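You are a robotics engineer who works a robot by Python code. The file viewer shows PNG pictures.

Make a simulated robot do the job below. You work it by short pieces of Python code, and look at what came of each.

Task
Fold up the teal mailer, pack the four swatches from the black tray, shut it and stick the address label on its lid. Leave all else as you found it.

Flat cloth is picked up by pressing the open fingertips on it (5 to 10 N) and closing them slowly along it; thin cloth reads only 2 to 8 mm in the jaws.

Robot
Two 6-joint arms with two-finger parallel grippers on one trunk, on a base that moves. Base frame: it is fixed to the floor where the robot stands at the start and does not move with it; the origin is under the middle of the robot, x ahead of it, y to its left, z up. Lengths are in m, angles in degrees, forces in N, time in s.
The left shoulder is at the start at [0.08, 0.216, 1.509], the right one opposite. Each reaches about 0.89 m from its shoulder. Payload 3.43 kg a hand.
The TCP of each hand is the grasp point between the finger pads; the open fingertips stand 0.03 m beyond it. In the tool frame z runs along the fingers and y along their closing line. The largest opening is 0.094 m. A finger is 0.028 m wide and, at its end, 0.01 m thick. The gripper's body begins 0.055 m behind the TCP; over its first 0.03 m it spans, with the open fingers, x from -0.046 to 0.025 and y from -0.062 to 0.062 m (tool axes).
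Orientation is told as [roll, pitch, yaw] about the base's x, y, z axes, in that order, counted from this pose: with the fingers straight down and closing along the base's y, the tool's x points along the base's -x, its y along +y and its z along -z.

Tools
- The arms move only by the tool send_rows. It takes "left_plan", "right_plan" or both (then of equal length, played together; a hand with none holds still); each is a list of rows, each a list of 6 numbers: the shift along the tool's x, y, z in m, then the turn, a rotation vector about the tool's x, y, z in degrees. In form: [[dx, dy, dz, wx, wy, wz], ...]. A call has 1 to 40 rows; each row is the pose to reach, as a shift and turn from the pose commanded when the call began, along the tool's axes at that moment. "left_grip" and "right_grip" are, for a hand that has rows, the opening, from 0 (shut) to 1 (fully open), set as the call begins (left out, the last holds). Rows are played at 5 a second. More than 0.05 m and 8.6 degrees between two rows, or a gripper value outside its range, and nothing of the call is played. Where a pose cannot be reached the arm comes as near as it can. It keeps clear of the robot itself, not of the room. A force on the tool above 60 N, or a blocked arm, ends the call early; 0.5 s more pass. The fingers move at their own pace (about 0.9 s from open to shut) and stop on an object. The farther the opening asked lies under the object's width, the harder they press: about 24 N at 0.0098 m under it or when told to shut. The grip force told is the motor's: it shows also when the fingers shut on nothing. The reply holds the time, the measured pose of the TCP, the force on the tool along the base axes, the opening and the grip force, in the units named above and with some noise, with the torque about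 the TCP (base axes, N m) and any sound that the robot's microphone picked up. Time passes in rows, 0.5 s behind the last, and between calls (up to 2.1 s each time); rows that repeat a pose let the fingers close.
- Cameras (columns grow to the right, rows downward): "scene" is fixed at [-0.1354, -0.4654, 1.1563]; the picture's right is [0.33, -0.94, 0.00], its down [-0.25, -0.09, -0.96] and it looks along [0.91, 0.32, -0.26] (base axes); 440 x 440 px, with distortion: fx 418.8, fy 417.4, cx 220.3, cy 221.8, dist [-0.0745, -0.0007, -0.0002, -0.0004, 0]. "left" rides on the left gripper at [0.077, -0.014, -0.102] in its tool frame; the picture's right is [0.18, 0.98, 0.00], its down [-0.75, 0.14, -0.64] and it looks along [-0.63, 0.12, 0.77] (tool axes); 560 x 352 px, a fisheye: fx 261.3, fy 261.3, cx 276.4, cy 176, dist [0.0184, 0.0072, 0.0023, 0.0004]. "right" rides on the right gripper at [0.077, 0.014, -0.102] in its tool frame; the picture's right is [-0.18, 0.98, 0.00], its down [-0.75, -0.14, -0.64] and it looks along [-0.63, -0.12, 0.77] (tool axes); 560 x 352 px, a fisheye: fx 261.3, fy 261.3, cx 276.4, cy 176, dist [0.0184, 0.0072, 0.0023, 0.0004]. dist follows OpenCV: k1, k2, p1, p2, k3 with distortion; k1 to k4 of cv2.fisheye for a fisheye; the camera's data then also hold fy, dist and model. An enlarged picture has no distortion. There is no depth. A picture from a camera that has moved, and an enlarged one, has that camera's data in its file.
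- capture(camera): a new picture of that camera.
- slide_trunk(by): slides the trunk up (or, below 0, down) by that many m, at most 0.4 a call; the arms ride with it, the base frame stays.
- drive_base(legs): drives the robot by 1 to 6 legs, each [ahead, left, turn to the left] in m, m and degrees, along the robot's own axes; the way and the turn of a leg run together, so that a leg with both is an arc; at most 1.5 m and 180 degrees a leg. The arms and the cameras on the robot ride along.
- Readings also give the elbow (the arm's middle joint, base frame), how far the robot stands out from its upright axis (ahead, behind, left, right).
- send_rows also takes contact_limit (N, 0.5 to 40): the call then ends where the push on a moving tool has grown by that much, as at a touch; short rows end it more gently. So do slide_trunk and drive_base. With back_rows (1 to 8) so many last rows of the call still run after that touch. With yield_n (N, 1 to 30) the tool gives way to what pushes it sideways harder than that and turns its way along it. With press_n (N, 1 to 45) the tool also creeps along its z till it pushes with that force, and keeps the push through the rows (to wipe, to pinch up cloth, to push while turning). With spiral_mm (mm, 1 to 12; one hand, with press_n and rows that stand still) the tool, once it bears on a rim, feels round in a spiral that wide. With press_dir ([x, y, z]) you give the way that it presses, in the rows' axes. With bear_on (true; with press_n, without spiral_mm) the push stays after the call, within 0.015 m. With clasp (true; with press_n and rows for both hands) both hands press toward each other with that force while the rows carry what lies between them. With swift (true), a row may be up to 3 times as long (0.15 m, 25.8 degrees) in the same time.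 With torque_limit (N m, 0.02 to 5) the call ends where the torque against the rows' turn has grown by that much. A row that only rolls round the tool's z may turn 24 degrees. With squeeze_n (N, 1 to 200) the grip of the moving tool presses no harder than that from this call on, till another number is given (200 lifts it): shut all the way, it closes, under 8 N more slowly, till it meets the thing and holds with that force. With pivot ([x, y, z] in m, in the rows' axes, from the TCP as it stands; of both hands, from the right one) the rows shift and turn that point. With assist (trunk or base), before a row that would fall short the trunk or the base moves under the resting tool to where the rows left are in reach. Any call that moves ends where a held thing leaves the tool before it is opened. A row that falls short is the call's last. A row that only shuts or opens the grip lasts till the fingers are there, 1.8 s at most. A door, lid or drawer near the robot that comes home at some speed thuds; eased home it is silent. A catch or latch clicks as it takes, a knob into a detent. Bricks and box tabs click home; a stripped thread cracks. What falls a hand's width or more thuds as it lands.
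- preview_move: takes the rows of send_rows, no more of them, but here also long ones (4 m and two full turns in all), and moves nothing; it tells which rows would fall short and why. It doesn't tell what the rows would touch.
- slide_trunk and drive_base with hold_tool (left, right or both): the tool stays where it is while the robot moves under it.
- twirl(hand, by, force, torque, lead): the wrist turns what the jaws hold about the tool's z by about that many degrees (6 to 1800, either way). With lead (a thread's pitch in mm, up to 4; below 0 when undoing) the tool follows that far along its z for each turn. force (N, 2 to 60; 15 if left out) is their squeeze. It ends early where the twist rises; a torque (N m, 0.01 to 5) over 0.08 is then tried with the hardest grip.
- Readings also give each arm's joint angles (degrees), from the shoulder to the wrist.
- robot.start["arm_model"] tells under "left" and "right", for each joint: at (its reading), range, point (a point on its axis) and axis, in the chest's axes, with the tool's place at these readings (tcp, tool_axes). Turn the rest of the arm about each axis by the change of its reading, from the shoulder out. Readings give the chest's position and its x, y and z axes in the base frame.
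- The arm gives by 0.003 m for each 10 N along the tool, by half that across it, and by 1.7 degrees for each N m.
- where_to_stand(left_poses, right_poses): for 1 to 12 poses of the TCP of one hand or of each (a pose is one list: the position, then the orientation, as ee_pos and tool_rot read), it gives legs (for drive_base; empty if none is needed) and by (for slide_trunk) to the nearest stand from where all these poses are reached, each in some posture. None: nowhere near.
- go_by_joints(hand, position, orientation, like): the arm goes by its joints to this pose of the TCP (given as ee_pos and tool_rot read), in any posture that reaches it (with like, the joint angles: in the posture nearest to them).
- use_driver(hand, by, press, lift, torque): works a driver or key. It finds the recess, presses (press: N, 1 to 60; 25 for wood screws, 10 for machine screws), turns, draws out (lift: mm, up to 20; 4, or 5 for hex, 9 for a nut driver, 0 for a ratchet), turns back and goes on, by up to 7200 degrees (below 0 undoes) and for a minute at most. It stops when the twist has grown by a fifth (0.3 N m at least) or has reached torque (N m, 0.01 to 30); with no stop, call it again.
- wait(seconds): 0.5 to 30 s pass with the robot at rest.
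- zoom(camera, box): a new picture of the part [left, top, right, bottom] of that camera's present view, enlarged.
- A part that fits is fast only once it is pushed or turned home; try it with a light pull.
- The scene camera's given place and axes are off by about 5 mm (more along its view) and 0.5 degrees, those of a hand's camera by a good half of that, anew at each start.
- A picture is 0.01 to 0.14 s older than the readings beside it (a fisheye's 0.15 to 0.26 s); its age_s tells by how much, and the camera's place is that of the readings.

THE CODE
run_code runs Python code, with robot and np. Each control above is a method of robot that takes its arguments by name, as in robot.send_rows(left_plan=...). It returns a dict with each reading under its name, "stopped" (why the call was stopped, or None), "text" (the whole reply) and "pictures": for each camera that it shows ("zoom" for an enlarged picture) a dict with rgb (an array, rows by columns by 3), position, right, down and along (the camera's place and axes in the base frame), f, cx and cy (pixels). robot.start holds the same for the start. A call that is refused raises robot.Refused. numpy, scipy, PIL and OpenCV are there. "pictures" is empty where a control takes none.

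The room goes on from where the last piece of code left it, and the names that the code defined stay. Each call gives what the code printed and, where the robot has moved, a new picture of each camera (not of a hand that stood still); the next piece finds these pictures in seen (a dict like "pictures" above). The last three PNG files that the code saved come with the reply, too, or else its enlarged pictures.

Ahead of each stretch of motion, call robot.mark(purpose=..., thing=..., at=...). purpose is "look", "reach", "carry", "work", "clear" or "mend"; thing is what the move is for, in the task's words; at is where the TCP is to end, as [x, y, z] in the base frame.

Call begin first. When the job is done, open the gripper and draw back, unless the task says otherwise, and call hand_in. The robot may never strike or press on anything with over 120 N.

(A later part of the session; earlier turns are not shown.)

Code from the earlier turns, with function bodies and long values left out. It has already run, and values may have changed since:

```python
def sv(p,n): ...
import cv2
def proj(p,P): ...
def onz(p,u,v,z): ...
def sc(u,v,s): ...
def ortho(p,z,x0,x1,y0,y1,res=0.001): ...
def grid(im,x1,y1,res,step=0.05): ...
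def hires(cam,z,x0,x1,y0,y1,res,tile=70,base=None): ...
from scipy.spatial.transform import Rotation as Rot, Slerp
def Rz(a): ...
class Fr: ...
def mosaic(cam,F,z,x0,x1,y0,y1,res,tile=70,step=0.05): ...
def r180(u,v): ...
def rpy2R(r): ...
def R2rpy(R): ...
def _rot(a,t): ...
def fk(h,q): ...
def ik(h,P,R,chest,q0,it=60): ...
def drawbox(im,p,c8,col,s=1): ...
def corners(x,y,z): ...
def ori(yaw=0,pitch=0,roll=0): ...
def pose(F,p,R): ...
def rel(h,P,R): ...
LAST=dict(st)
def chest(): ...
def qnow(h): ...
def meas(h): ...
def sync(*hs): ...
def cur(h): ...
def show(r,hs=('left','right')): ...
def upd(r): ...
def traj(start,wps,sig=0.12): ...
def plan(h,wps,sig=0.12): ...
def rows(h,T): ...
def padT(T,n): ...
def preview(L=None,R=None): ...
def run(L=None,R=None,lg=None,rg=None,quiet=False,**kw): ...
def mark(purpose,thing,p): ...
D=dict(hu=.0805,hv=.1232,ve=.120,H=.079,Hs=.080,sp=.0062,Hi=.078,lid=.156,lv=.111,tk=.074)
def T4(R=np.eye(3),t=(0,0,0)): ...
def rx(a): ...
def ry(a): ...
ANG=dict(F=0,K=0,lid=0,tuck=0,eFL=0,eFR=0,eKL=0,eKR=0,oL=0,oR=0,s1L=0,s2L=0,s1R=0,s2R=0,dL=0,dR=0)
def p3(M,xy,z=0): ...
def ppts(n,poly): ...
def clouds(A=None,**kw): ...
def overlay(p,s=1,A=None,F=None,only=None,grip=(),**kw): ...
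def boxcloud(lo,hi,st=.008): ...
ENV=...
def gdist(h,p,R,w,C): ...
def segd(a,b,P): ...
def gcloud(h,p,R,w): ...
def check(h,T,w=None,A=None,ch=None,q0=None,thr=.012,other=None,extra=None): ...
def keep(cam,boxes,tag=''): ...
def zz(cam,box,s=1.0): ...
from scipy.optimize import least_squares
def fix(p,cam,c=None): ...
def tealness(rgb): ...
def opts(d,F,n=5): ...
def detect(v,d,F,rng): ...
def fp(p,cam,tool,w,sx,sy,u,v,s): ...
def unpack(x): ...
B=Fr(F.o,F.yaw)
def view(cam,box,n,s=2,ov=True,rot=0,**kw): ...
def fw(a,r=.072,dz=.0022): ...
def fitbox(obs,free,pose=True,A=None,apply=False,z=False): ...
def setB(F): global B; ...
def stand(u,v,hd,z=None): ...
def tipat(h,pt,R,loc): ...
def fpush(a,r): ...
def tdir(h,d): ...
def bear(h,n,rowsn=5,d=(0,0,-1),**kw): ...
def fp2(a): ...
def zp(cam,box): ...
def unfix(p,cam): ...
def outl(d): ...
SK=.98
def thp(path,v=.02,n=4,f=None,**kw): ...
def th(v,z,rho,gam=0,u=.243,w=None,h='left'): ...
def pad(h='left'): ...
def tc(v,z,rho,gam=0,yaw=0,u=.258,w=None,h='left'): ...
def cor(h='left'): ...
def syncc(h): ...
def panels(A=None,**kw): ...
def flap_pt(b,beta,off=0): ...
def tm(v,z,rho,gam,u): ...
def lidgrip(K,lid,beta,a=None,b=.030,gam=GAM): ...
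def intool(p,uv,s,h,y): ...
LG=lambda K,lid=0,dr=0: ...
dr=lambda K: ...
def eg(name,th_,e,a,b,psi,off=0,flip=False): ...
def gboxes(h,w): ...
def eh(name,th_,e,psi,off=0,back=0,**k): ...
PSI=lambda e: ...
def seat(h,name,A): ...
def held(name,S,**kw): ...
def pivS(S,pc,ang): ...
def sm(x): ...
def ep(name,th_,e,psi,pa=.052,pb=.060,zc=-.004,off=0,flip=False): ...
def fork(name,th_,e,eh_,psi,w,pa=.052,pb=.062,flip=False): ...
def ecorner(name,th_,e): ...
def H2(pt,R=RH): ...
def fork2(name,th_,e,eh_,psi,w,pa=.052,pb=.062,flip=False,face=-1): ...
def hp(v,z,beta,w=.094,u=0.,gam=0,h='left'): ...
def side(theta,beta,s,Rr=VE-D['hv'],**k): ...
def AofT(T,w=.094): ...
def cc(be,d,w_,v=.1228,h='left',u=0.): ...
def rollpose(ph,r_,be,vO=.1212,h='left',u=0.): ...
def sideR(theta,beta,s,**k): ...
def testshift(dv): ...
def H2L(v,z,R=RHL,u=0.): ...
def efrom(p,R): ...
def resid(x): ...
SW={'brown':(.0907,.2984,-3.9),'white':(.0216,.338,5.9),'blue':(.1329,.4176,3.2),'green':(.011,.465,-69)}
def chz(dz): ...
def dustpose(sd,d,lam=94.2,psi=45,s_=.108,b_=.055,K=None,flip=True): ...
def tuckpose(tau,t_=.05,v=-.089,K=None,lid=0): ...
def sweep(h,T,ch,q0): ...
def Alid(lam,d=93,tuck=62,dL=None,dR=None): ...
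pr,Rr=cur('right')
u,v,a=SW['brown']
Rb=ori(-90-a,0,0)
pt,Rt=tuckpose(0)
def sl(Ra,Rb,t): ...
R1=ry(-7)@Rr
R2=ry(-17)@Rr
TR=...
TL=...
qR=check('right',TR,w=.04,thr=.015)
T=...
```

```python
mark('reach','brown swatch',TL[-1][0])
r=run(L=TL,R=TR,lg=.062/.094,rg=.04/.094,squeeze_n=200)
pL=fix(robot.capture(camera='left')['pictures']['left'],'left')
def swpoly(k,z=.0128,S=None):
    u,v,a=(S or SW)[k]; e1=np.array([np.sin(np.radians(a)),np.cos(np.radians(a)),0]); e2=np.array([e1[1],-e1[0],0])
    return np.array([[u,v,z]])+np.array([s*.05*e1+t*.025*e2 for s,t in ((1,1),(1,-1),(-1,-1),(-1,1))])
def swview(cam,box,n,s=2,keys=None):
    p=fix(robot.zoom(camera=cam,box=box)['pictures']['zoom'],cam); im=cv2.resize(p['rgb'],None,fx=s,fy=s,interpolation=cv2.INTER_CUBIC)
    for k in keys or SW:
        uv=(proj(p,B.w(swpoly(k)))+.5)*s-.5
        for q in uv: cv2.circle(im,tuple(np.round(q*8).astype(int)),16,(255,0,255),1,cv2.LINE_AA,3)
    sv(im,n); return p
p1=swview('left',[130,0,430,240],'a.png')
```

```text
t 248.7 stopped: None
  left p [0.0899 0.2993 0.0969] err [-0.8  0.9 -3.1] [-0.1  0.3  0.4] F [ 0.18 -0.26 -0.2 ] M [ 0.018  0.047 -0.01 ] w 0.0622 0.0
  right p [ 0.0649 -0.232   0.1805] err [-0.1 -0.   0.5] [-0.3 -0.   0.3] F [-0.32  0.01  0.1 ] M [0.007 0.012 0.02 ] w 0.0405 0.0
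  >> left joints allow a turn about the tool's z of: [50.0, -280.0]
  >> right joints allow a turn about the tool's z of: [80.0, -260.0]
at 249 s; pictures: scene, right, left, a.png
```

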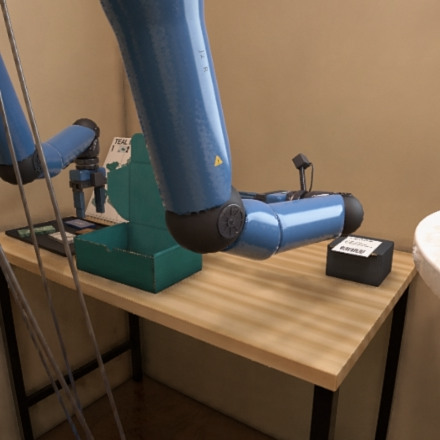

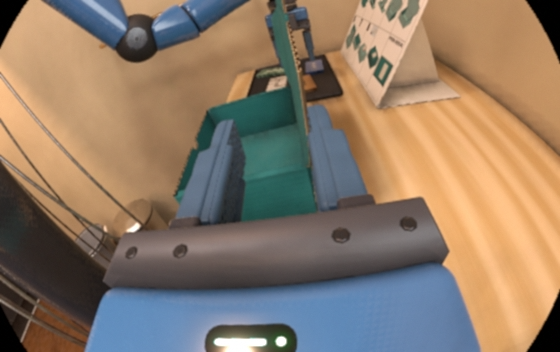

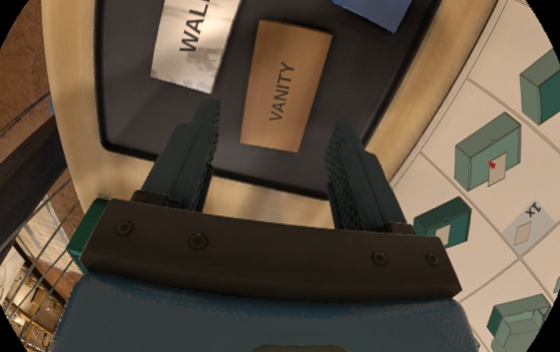

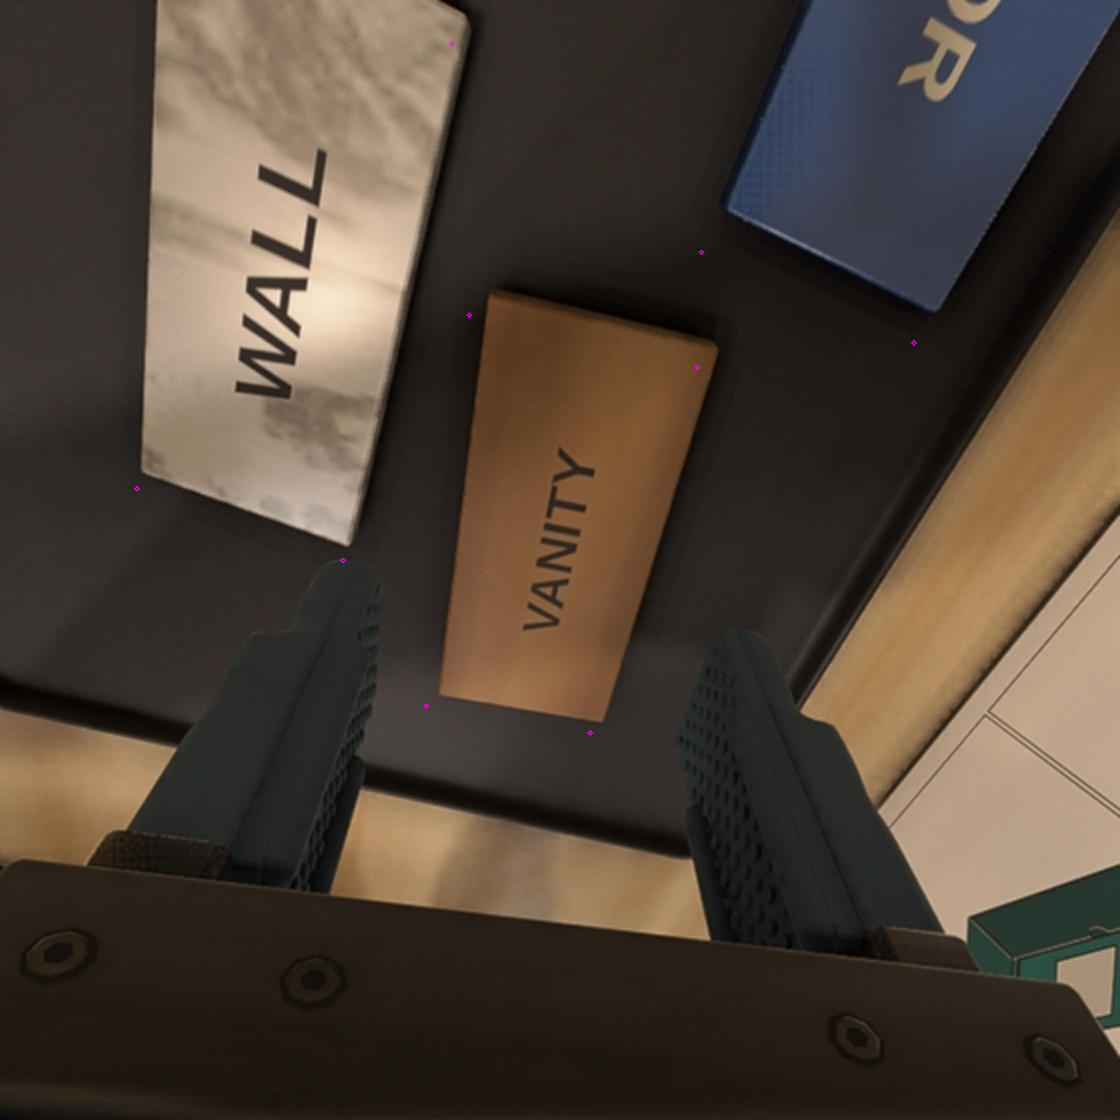

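```python
sync('left')
def pts(p,uvs,z=.0128,s=2): return np.array([B.l(onz(p,*sc(u,v,s),.8+z)) for u,v in uvs])
for z in (.0108,.0128,.0148):
    P=pts(p1,[(490,293),(718,347),(604,722),(440,694)],z); print(z,P[:,:2].round(4).tolist(),[round(np.linalg.norm(P[i]-P[i-1]),4) for i in range(4)],P.mean(0).round(4))
print(pts(p1,[(141,470),(349,545),(467,20)]).round(4)); print(pts(p1,[(724,206),(937,311),(800,0),(1119,8)]).round(4))
p2=swview('left',[100,0,460,130],'b.png')
```

```text
0.0108 [[0.0657, 0.3512], [0.1156, 0.3545], [0.1225, 0.2537], [0.0725, 0.2506]] [np.float64(0.1008), np.float64(0.05), np.float64(0.101), np.float64(0.0501)] [0.0941 0.3025 0.0108]
0.0128 [[0.0658, 0.3514], [0.1151, 0.3547], [0.122, 0.255], [0.0725, 0.252]] [np.float64(0.0997), np.float64(0.0494), np.float64(0.0999), np.float64(0.0495)] [0.0939 0.3033 0.0128]
0.0148 [[0.0659, 0.3517], [0.1147, 0.3549], [0.1214, 0.2563], [0.0725, 0.2533]] [np.float64(0.0986), np.float64(0.0489), np.float64(0.0988), np.float64(0.049)] [0.0936 0.3041 0.0148]
[[-0.0069  0.2956  0.0128]
 [ 0.0426  0.2901  0.0128]
 [ 0.0536  0.3886  0.0128]]
[[0.1066 0.3769 0.0128]
 [0.1566 0.3725 0.0128]
 [0.1077 0.4055 0.0128]
 [0.1605 0.4186 0.0128]]
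at 249 s; pictures: b.png
```

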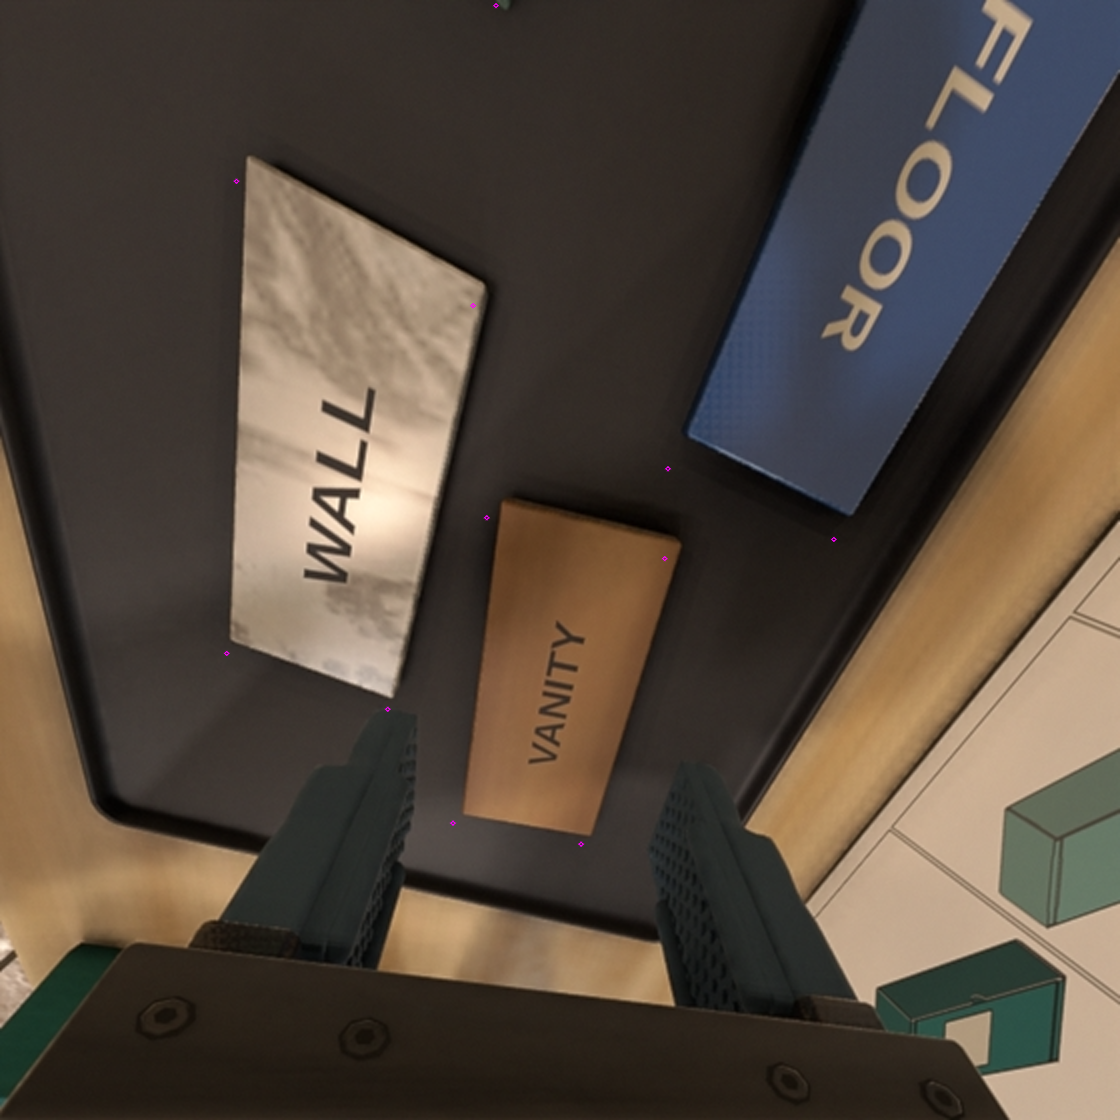

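```python
def fitsw(k,p,uvs,z=.012,s=2):
    P=pts(p,uvs,z,s)[:,:2]; x0=np.array(SW[k])
    def res(x):
        C=swpoly(k,z,{k:x})[:,:2]; C0=swpoly(k,z)[:,:2]
        return np.concatenate([C[np.argmin(np.linalg.norm(C0-q,axis=1))]-q for q in P])*1000
    r_=least_squares(res,x0,x_scale=[.01,.01,5]); print(k,r_.x.round(4),r_.fun.round(1)); SW[k]=tuple(r_.x)
fitsw('brown',p1,[(490,293),(718,347),(604,722),(440,694)])
fitsw('white',p2,[(247,156),(487,287),(394,697),(230,638)])
fitsw('blue',p1,[(724,206),(937,311)])
u,v,a=SW['brown']; Rb=ori(-90-a,0,0); ZG=.0358
T=plan('left',[((u,v,.065),Rb,.12),((u,v,.045),Rb,.08),((u,v,ZG),Rb,.04)])
mark('reach','brown swatch',T[-1][0]); r=run(L=T)
if abs(LAST['left_force'][2])<3: r=run(L=[cur('left')],lg=.036/.094)
```

```text
brown [ 0.094   0.303  -3.8503] [-0.1 -0.2  0.2 -0.1  0.1  0.2 -0.2 -0. ]
white [0.0234 0.3421 6.4025] [ 0.2  0.3 -0.2  0.2 -0.3 -0.3  0.3 -0.2]
blue [0.1362 0.4245 4.988 ] [ 0.2 -0.  -0.2  0. ]
t 250.2 stopped: None
  left p [0.095  0.3031 0.0361] err [1.1 0.1 0.3] [-0.1  0.4 -0.2] F [ 0.84 -0.38  0.3 ] M [-0.007 -0.012  0.01 ] w 0.0622 0.1
  >> left joints allow a turn about the tool's z of: [50.0, -280.0]
t 251.0 stopped: None
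  left p [0.0951 0.3014 0.0362] err [ 1.2 -1.6  0.4] [ 0.2 -0.1 -0.1] F [-0.18 -0.47  0.1 ] M [ 0.003 -0.01  -0.01 ] w 0.0489 23.9
  >> left joints allow a turn about the tool's z of: [50.0, -280.0]
at 251 s; pictures: scene, left
```

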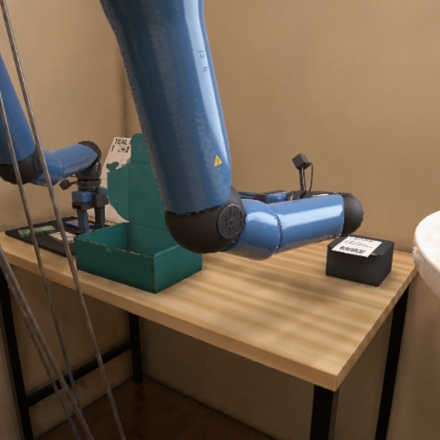

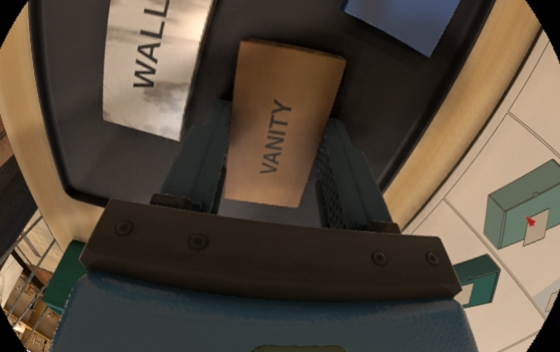

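```python
def swcloud(p,R):
    return boxcloud([-.05,-.025,.023],[.05,.025,.032],.006)@R.T+p
from scipy.spatial import cKDTree
def swcheck(T):
    C=clouds(); C.update({k:ENV[k] for k in ('card',)}); out={}
    for n,P in C.items():
        if n=='base': continue
        t=cKDTree(P); d=[t.query(swcloud(p,R))[0].min() for p,R in T]
        if min(d)<.02: out[n]=(round(min(d)*1000),int(np.argmin(d)))
    print('   swatch near',out)
def carry(k,vt,zt,ut=.003):
    p0,R0_=cur('left'); yaw0=-90-SW[k][2]; u0,v0=p0[:2]
    return plan('left',[((u0-.001,v0,.058),None,.08),((u0*.5,max(v0-.05,.27),.105),ori(yaw0*.8,2,0),.22),((-.008,.20,.128),ori(yaw0*.55,5,0),.22),
        ((-.004,.10,.13),ori(yaw0*.25,6,0),.22),((ut,vt*.6+.01 if vt<0 else vt+.012,.124),ori(yaw0*.05,6,0),.22),((ut,vt,.09),ori(0,2,0),.16),((ut,vt,zt+.014),ori(0,0,0),.13),((ut,vt,zt),ori(0,0,0),.04)],sig=.14)
T=carry('brown',-.037,.0355); check('left',T,w=.05,thr=.02,other=('right',*cur('right'),.04)); swcheck(T); preview(L=T)
```

```text
left 19 rows; ik err 0.0001 qmin [ -20.   -5.   74.   -1. -111. -114.] qmax [ 27.  20. 122.   2. -94.  20.] maxstep 14.0
   near: tray/tip-1 -5@0, tray/tip+1 -0@0, base/tip+1 4@18, base/tip-1 4@18, desk/tip+1 5@18, desk/tip-1 5@18, tray/fin-1 11@0, tray/fin+1 11@0, sL/tip-1 17@8, oL/tip-1 17@8, iL/tip-1 18@8, sL/tip+1 19@10, iL/tip+1 19@10, oL/tip+1 19@10
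   swatch near {'eFL': (16, 9), 'oL': (12, 9), 'sL': (12, 9), 'iL': (13, 9)}
preview 19 every row is in reach
at 251 s; pictures: scene
```

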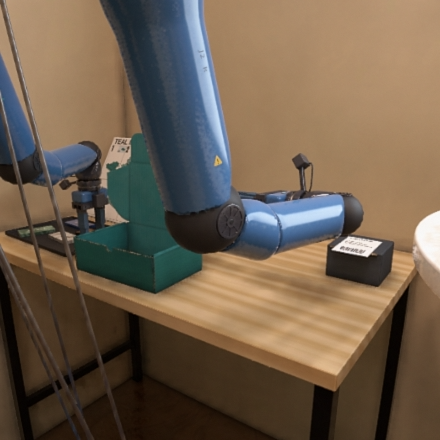

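```python
q1=view('right',[160,0,400,240],'a.png'); q2=view('scene',[60,130,240,310],'b.png')
```

```text
at 251 s; pictures: a.png, b.png
```

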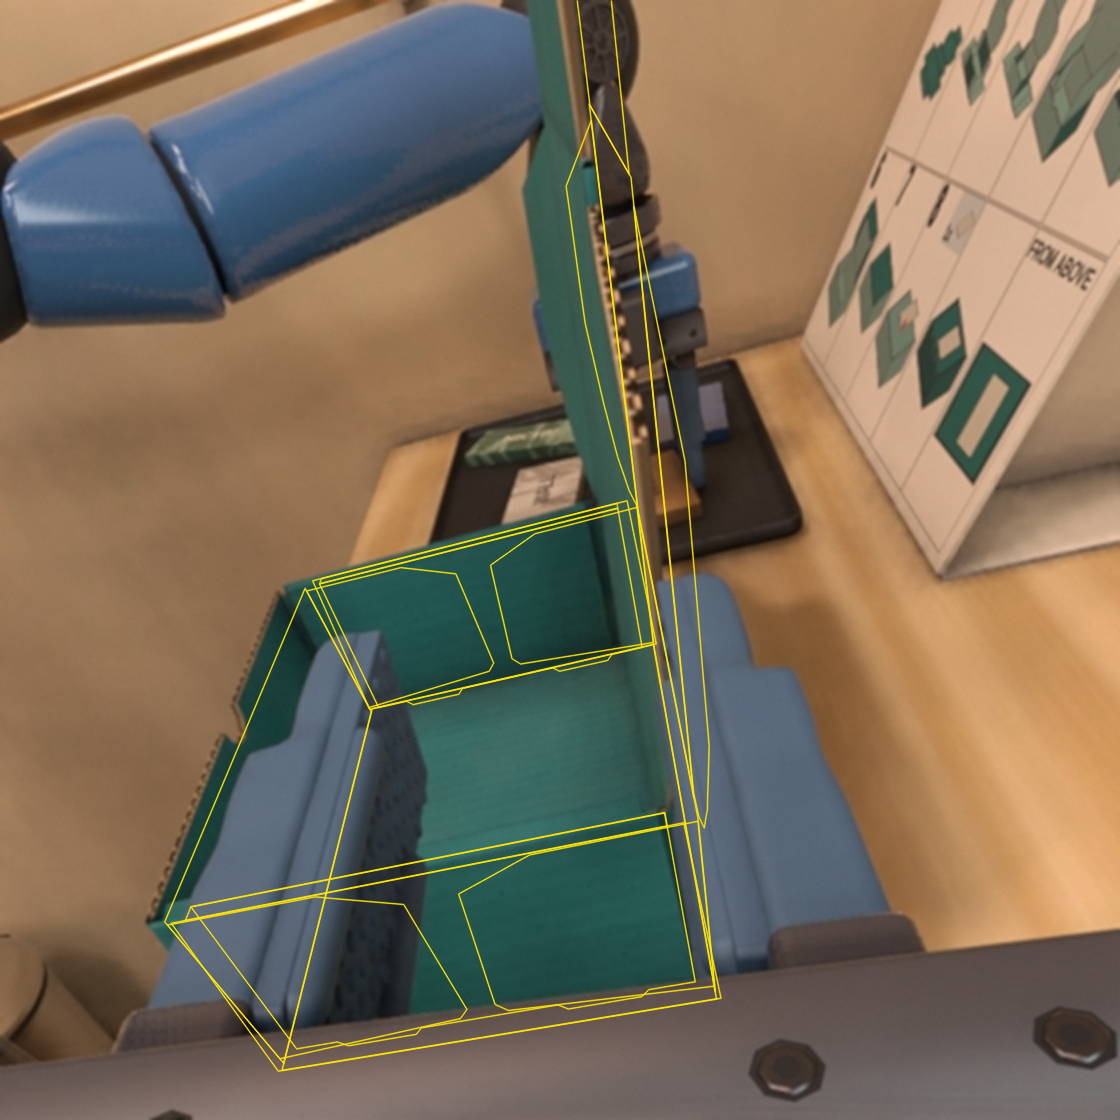

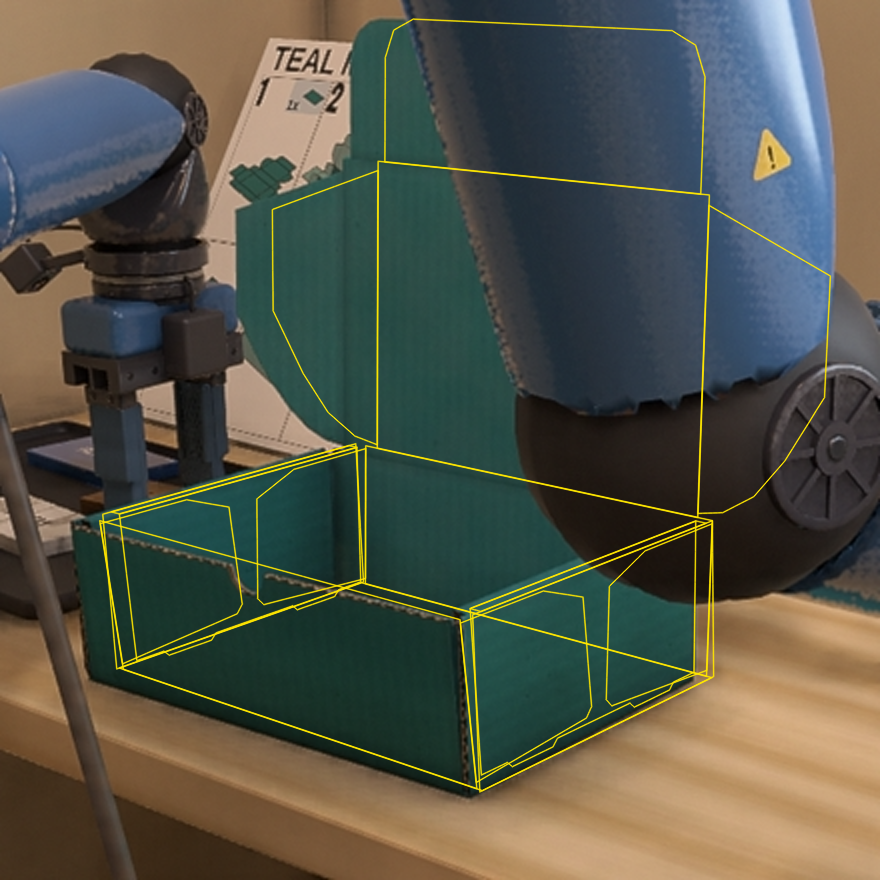

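```python
H,ve=D['H'],D['ve']
obs=[(q2,2,'F',(-H,ve),(73,520)),(q2,2,'F',(-H,-ve),(459,619)),(q2,2,'F',(0,ve),(88,678)),(q2,2,'F',(0,-ve),(467,793)),(q2,2,'base',(D['hu'],-D['hv']),(694,683)),
(q2,2,'lid',(D['lid'],D['lv']),(344,160)),(q2,2,'dL',(.125*SK,.0705*SK),(236,209)),
(q1,2,'F',(-H,ve),(280,594)),(q1,2,'F',(-H,-ve),(149,922)),(q1,2,'dL',(.125*SK,.0705*SK),(524,183)),(q1,2,'dR',(.125*SK,-.0705*SK),(640,440)),(q1,2,'dR',(.151*SK,0),(593,205))]
print(SK); F_,A_=fitbox(obs,['F','lid','dL','dR'])
sv(overlay(q1,2,A=A_,F=F_),'a.png'); sv(overlay(q2,2,A=A_,F=F_),'b.png')
```

```text
0.98
shift [-12.3   3.3] yaw 2.56 {'F': np.float64(88.9), 'lid': np.float64(-0.2), 'dL': np.float64(8.9), 'dR': np.float64(1.9)} res [ 1.1  3.1 -1.7  0.6  2.   1.  -0.9  0.4 -1.6 -2.2 -0.3  1.5  0.   1.6 -0.1 -0.   1.8  0.3  0.8  4.   0.2  1.9  0.7  0.9]
at 251 s; pictures: a.png, b.png
```

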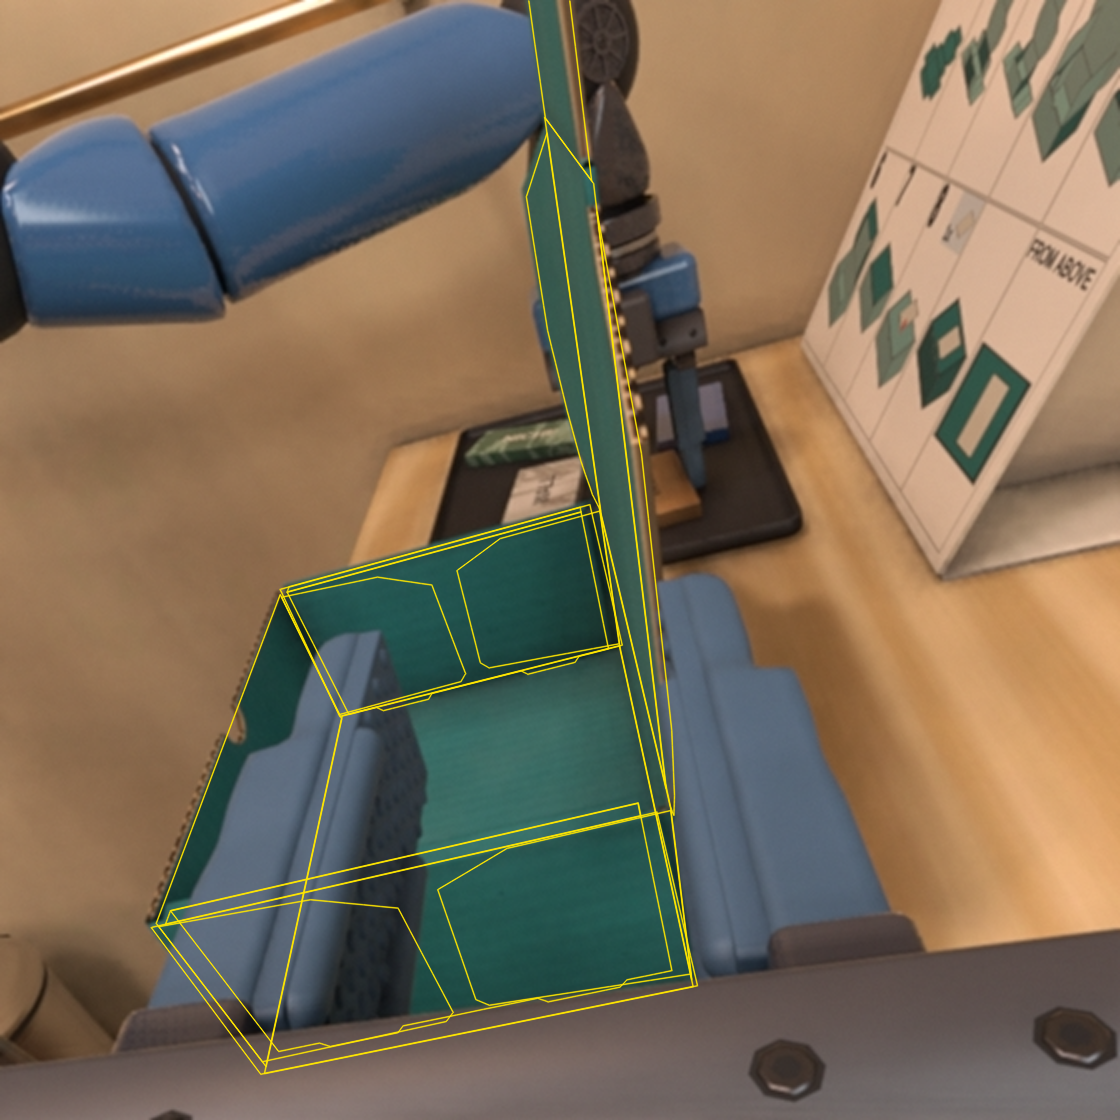

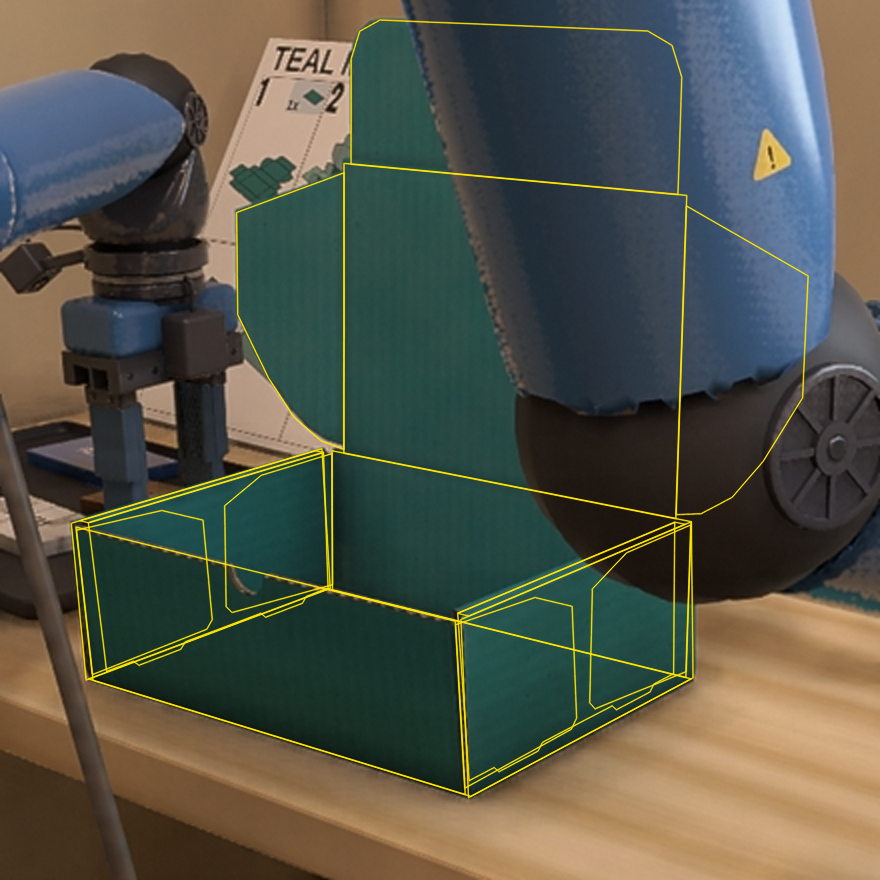

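```python
def newB(F,A=None):
    for k,(u,v,a) in list(SW.items()):
        p=F.l(B.w([u,v,0])); SW[k]=(p[0],p[1],a+(F.yaw-B.yaw))
    setB(F)
    if A: ANG.update(A)
c0=B.w(swpoly('white')); A_['dR']=0; A_['lid']=0; A_['F']=87.5
newB(F_,A_); print(np.abs(B.w(swpoly('white'))-c0).max(), SW)
T=carry('brown',-.037,.0355); check('left',T,w=.05,thr=.02,other=('right',*cur('right'),.04)); swcheck(T)
pv=robot.preview_move(left_plan=rows('left',T))['text']; print(pv)
if 'every row' in pv:
    mark('carry','brown swatch',T[-1][0]); r=run(L=T)
```

```text
1.1102230246251565e-16 {'brown': (np.float64(0.11955647304703498), np.float64(0.2945869797765512), np.float64(-1.291707438733774)), 'white': (np.float64(0.05085949962782014), np.float64(0.33685267803288554), np.float64(8.961116077479755)), 'blue': (np.float64(0.16717297475668935), np.float64(0.41415695274667996), np.float64(7.546626549636979)), 'green': (np.float64(0.043920775588968036), np.float64(0.4601601936519754), np.float64(-66.44136651470208))}
left 20 rows; ik err 0.0001 qmin [ -20.   -8.   74.   -2. -112. -114.] qmax [ 27.  20. 124.   2. -94.  22.] maxstep 14.0
   near: tray/tip-1 -5@0, tray/tip+1 -0@0, base/tip+1 4@19, base/tip-1 4@19, desk/tip+1 5@19, desk/tip-1 5@19, tray/fin-1 10@0, tray/fin+1 10@0, sL/tip-1 17@9, iL/tip-1 17@9, oL/tip-1 17@9, sL/tip+1 19@11, iL/tip+1 19@11
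   swatch near {'eFL': (17, 10), 'oL': (13, 10), 'sL': (12, 10), 'iL': (12, 10)}
every row is in reach
t 255.3 stopped: None
  left p [ 0.0022 -0.0371  0.0367] err [-0.8 -0.1  1.2] [-0.2 -0.   0.1] F [ 0.14 -0.17 -1.4 ] M [ 0.038 -0.032 -0.03 ] w 0.0489 23.8
  >> left joints allow a turn about the tool's z of: [190.0, -150.0]
at 255 s; pictures: scene, left
```

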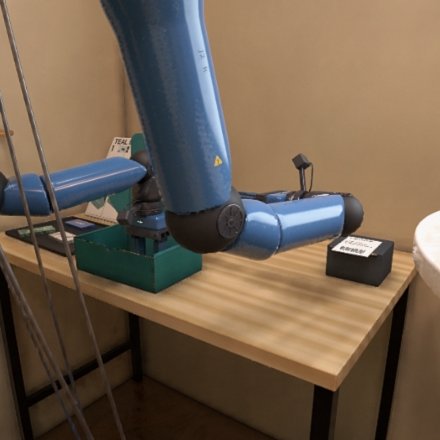

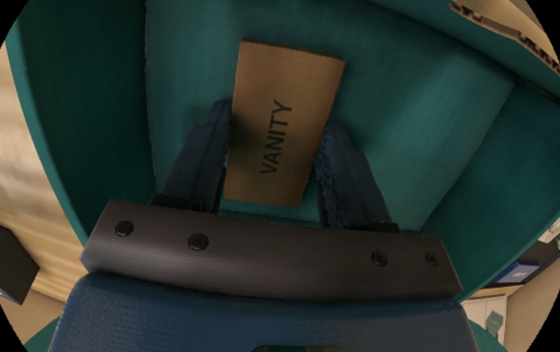

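```python
def fetch(k,zend=ZG,hold=2,dz=-.001):
    p0,R0_=cur('left'); u,v,a=SW[k]; yaw=-90-a; p0=p0+[0,0,dz]
    wp=[((p0[0],p0[1],p0[2]+.02),None,.1),((p0[0]-.002,p0[1]+.004,.09),ori(0,2,0),.18),((-.002,max(p0[1]+.02,.02),.123),ori(yaw*.06,6,0),.22),((-.004,.10,.128),ori(yaw*.25,6,0),.24),((-.006,.20,.126),ori(yaw*.55,5,0),.24),
        ((u*.7,v-(v-.2)*.25,.11),ori(yaw*.9,1,0),.24),((u,v,max(.08,zend)),ori(yaw,0,0),.16)]
    if zend<.08: wp+=[((u,v,zend+.012),None,.12),((u,v,zend),None,.04)]
    return [(p0,R0_)]*hold+traj((p0,R0_),wp,sig=.14)
T=fetch('white'); check('left',T,w=.062,thr=.02,other=('right',*cur('right'),.04))
pv=robot.preview_move(left_plan=rows('left',T))['text']; print(pv)
if 'every row' in pv:
    mark('reach','white swatch',T[-1][0]); r=run(L=T,lg=.062/.094)
    p1=swview('left',[130,0,430,240],'a.png',keys=['white'])
```

```text
left 23 rows; ik err 0.0001 qmin [ -20.   -8.   83.   -1. -112. -133.] qmax [ 36.  13. 124.   2. -96.  22.] maxstep 14.0
   near: tray/tip+1 -3@21, tray/tip-1 -0@20, base/tip+1 3@0, base/tip-1 3@0, desk/tip+1 4@0, desk/tip-1 4@0, tray/fin+1 7@22, tray/fin-1 7@22, sL/tip-1 15@10, oL/tip-1 15@10, iL/tip-1 15@10, sL/tip+1 17@7, iL/tip+1 17@7, oL/tip+1 19@8, eFL/tip-1 20@10
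every row is in reach
t 260.7 stopped: None
  left p [0.0519 0.3373 0.0343] err [ 1.1  0.4 -1.5] [-0.2 -0.1 -0.4] F [-0.02  0.1  -0.4 ] M [-0.01  -0.002 -0.01 ] w 0.062 0.1
  >> left joints allow a turn about the tool's z of: [30.0, -300.0]
at 261 s; pictures: scene, left, a.png
```

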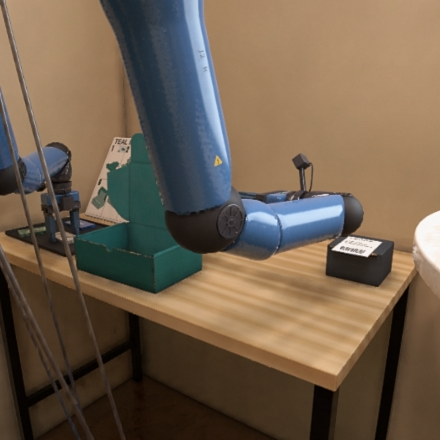

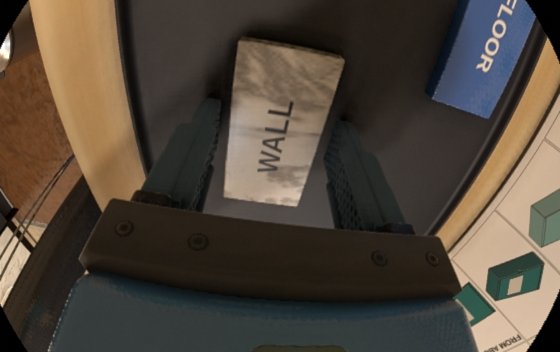

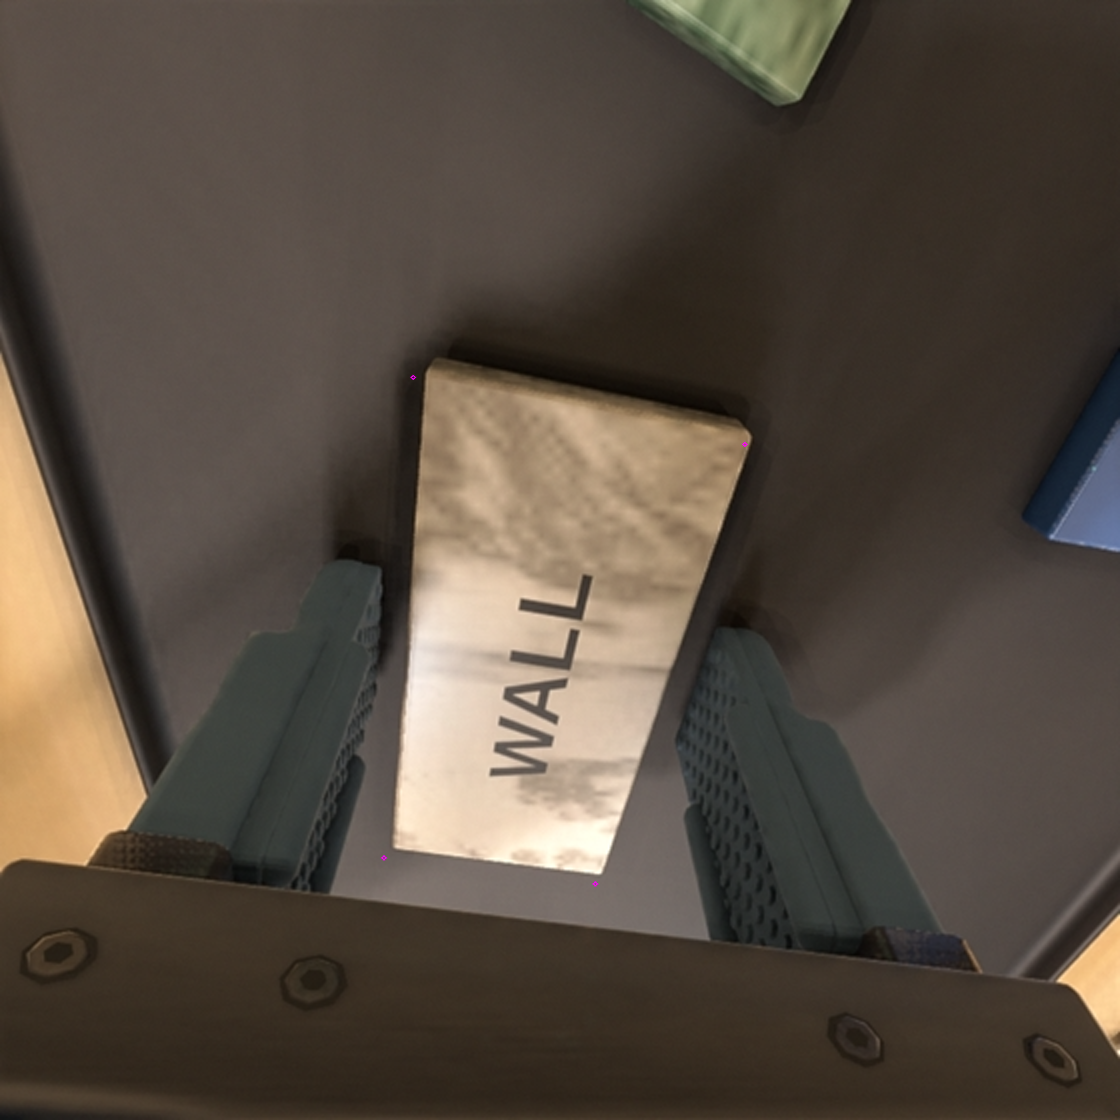

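```python
p2=swview('left',[200,0,560,200],'b.png',keys=['blue','green'])
r=run(L=[cur('left')],lg=.036/.094)
if .046<LAST['left_gripper_width']<.052:
    T=carry('white',.037,.0345); check('left',T,w=.05,thr=.012); swcheck(T)
    mark('carry','white swatch',T[-1][0]); r=run(L=T)
```

```text
t 261.6 stopped: None
  left p [0.0513 0.3372 0.0363] err [0.4 0.4 0.5] [-0.2 -0.1 -0.4] F [-1.02 -0.04  0.3 ] M [ 0.002 -0.051  0.03 ] w 0.0495 24.4
  >> left joints allow a turn about the tool's z of: [30.0, -300.0]
left 20 rows; ik err 0.0001 qmin [  -8.   -8.   84.   -1. -112. -133.] qmax [ 36.  13. 124.   2. -97.  10.] maxstep 13.0
   near: tray/tip-1 -3@0, tray/tip+1 -2@1, base/tip+1 3@19, base/tip-1 3@19, desk/tip+1 4@19, desk/tip-1 4@19, tray/fin-1 11@0, tray/fin+1 11@0
   swatch near {'eFL': (16, 12), 'oL': (12, 12), 'sL': (11, 12), 'iL': (11, 12)}
t 266.1 stopped: None
  left p [0.0028 0.0381 0.035 ] err [-0.2  1.1  0.5] [-0.2 -0.2 -0. ] F [-0.16  0.68 -0.4 ] M [0.019 0.005 0.01 ] w 0.0496 23.9
  >> left joints allow a turn about the tool's z of: [180.0, -160.0]
at 266 s; pictures: scene, left, b.png
```

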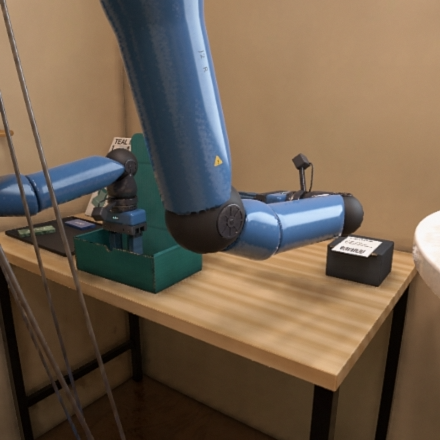

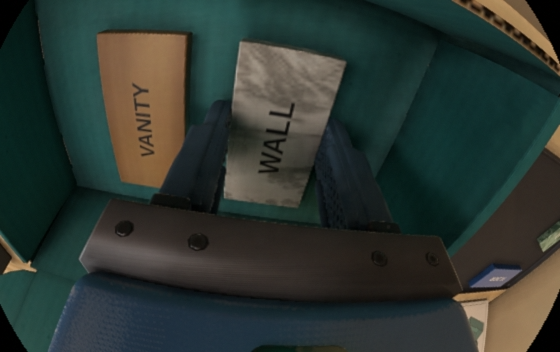

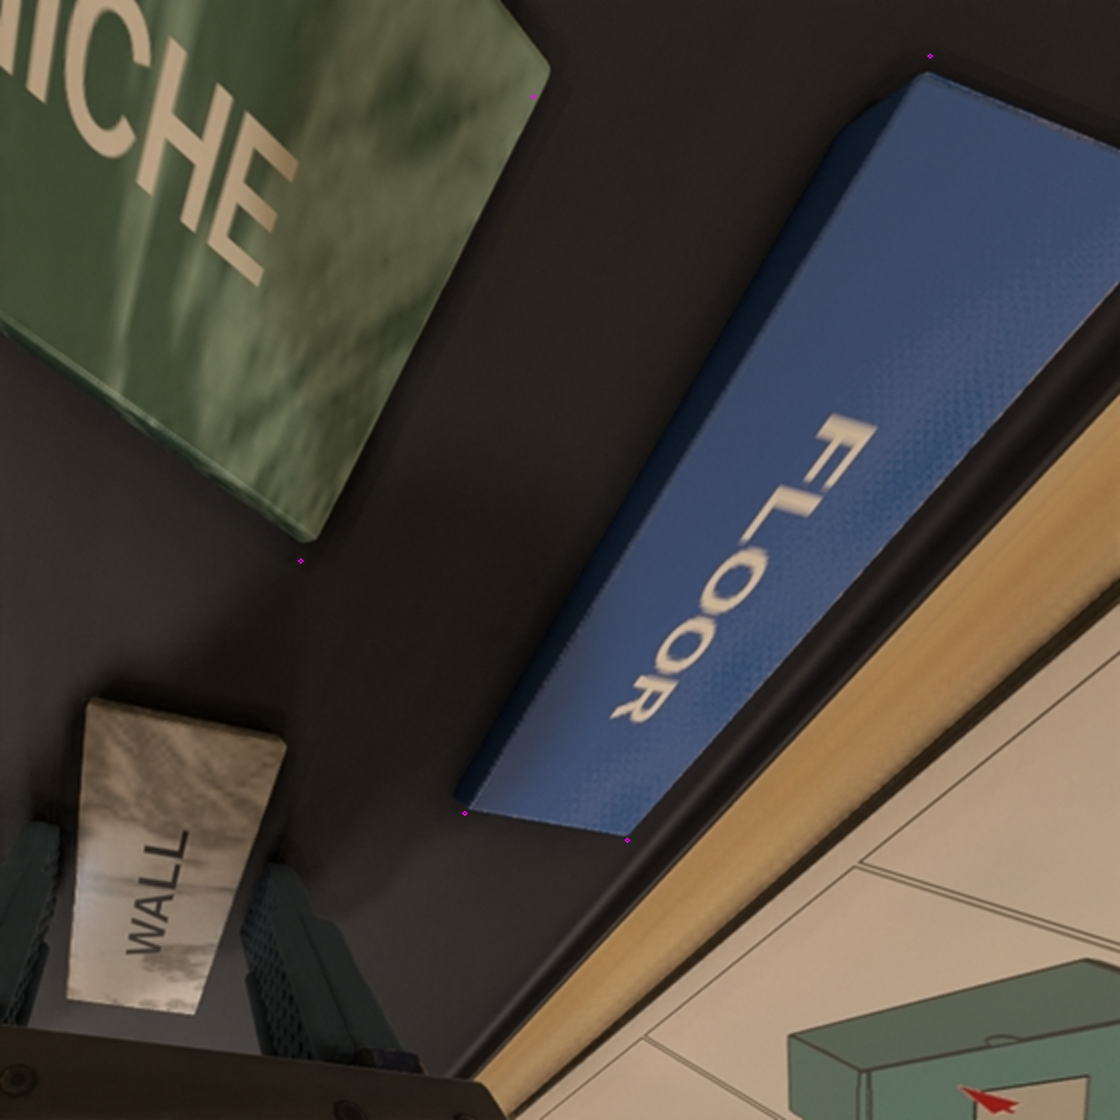

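```python
fitsw('blue',p2,[(927,72),(469,809),(627,835)],z=.0125)
print('green',pts(p2,[(318,538),(550,70),(0,318),(500,0)],.0125).round(4))
print('blue bottom',pts(p2,[(842,130),(456,797)],.004).round(4))
for z in (.004,.012,.018): print('rim outer edge z',z,pts(p2,[(484,1085),(800,738),(1119,392)],z)[:,:2].round(4).tolist())
im=cv2.resize(pL['rgb'][0:200,300:500],None,fx=5,fy=5,interpolation=cv2.INTER_CUBIC); im=(255*(im/255.)**.6).astype(np.uint8); sv(im,'a.png')
print(ENV['tray'].min(0),ENV['tray'].max(0))
```

```text
blue [0.1677 0.4146 7.8476] [-0.2  1.4 -0.7 -0.4  0.9 -1. ]
green [[0.0825 0.4206 0.0125]
 [0.1011 0.4649 0.0125]
 [0.0265 0.444  0.0125]
 [0.0925 0.4689 0.0125]]
blue bottom [[0.1494 0.4656 0.004 ]
 [0.1376 0.369  0.004 ]]
rim outer edge z 0.004 [[0.2153, 0.2305], [0.2208, 0.3864], [0.2235, 0.4437]]
rim outer edge z 0.012 [[0.205, 0.242], [0.2101, 0.3882], [0.2127, 0.4418]]
rim outer edge z 0.018 [[0.1972, 0.2507], [0.2021, 0.3894], [0.2045, 0.4404]]
[-0.06017116  0.17562588  0.00022869] [0.22197866 0.53880309 0.02522869]
at 266 s; pictures: a.png
```

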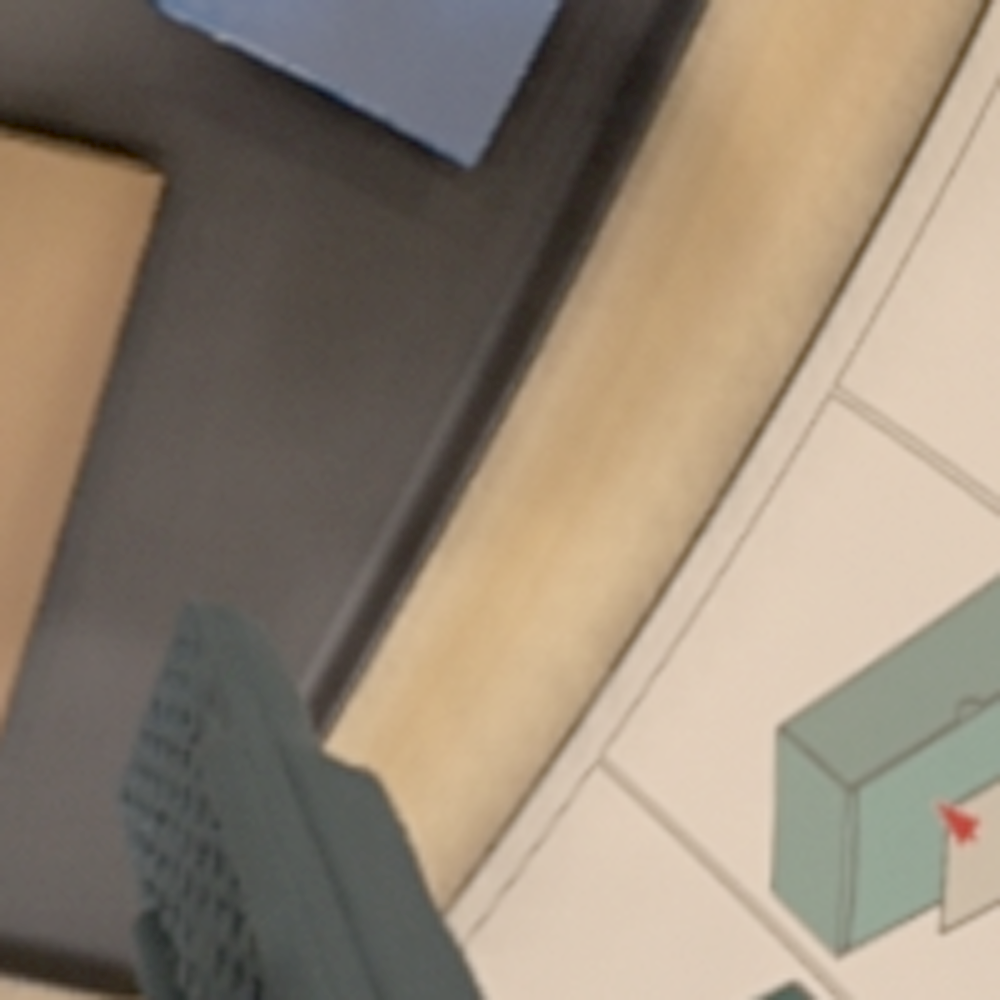

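```python
def cr(u,v): return ((u+.5)/5-.5+300,(v+.5)/5-.5)
for z in (.004,.008,.012,.016,.02):
    a=np.array([B.l(onz(pL,*cr(*q),.8+z)) for q in [(705,0),(520,390),(330,745)]]); b=pts(p2,[(484,1085),(800,738),(1119,392)],z)
    print(z,'u at v=.39: hover %.4f  low %.4f'%(np.polyval(np.polyfit(a[:,1],a[:,0],1),.39),np.polyval(np.polyfit(b[:,1],b[:,0],1),.39)))
a=np.array([B.l(onz(pL,*cr(*q),.804)) for q in [(625,20),(465,365),(303,685)]]); print('inner foot',a.round(4))
print(swpoly('blue').round(4))
a=np.array([B.l(onz(pL,*cr(*q),.8125)) for q in [(470,167),(560,0)]]); print('blue edge',a.round(4))
```

```text
0.004 u at v=.39: hover 0.2147  low 0.2213
0.008 u at v=.39: hover 0.2123  low 0.2159
0.012 u at v=.39: hover 0.2100  low 0.2105
0.016 u at v=.39: hover 0.2076  low 0.2051
0.02 u at v=.39: hover 0.2052  low 0.1997
inner foot [[0.2038 0.3912 0.004 ]
 [0.2    0.3312 0.004 ]
 [0.1963 0.2687 0.004 ]]
[[0.1993 0.4607 0.0128]
 [0.1498 0.4675 0.0128]
 [0.1361 0.3684 0.0128]
 [0.1856 0.3616 0.0128]]
blue edge [[0.1846 0.3609 0.0125]
 [0.1887 0.3885 0.0125]]
at 266 s; pictures: none, as the robot has not moved
```

```python
def swax(k):
    a=np.radians(SW[k][2]); e1=np.array([np.sin(a),np.cos(a),0]); return np.array([*SW[k][:2],0]),e1,np.array([e1[1],-e1[0],0])
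c,e1,e2=swax('blue'); g=c-.012*e1-.002*e2
SW['blue_g']=(g[0],g[1],SW['blue'][2])
T=fetch('blue_g',zend=.052,dz=0); del SW['blue_g']
check('left',T,w=.058,thr=.02,other=('right',*cur('right'),.04))
pv=robot.preview_move(left_plan=rows('left',T))['text']; print(pv)
if 'every row' in pv:
    mark('reach','blue swatch',T[-1][0]); r=run(L=T,lg=.058/.094)
    p1=swview('left',[190,20,430,220],'a.png',keys=['blue'])
```

```text
left 22 rows; ik err 0.0001 qmin [  -8.   -8.   44.   -1. -111. -131.] qmax [ 35.  39. 124.   2. -83.  10.] maxstep 13.0
   near: tray/tip+1 -1@21, tray/tip-1 -1@20, base/tip+1 3@0, base/tip-1 3@0, desk/tip+1 4@0, desk/tip-1 4@0, sL/tip-1 14@9, oL/tip-1 14@9, sL/tip+1 14@6, iL/tip+1 14@6, oL/tip+1 15@6, iL/tip-1 15@9, eFL/tip-1 19@9
every row is in reach
t 271.0 stopped: None
  left p [0.1655 0.4031 0.0519] err [ 1.4  0.1 -0.1] [-0.3 -0.2 -0.2] F [ 0.44 -0.1   0.2 ] M [-0.026  0.025  0.03 ] w 0.0584 0.0
  >> left joints allow a turn about the tool's z of: [40.0, -300.0]
at 271 s; pictures: scene, left, a.png
```

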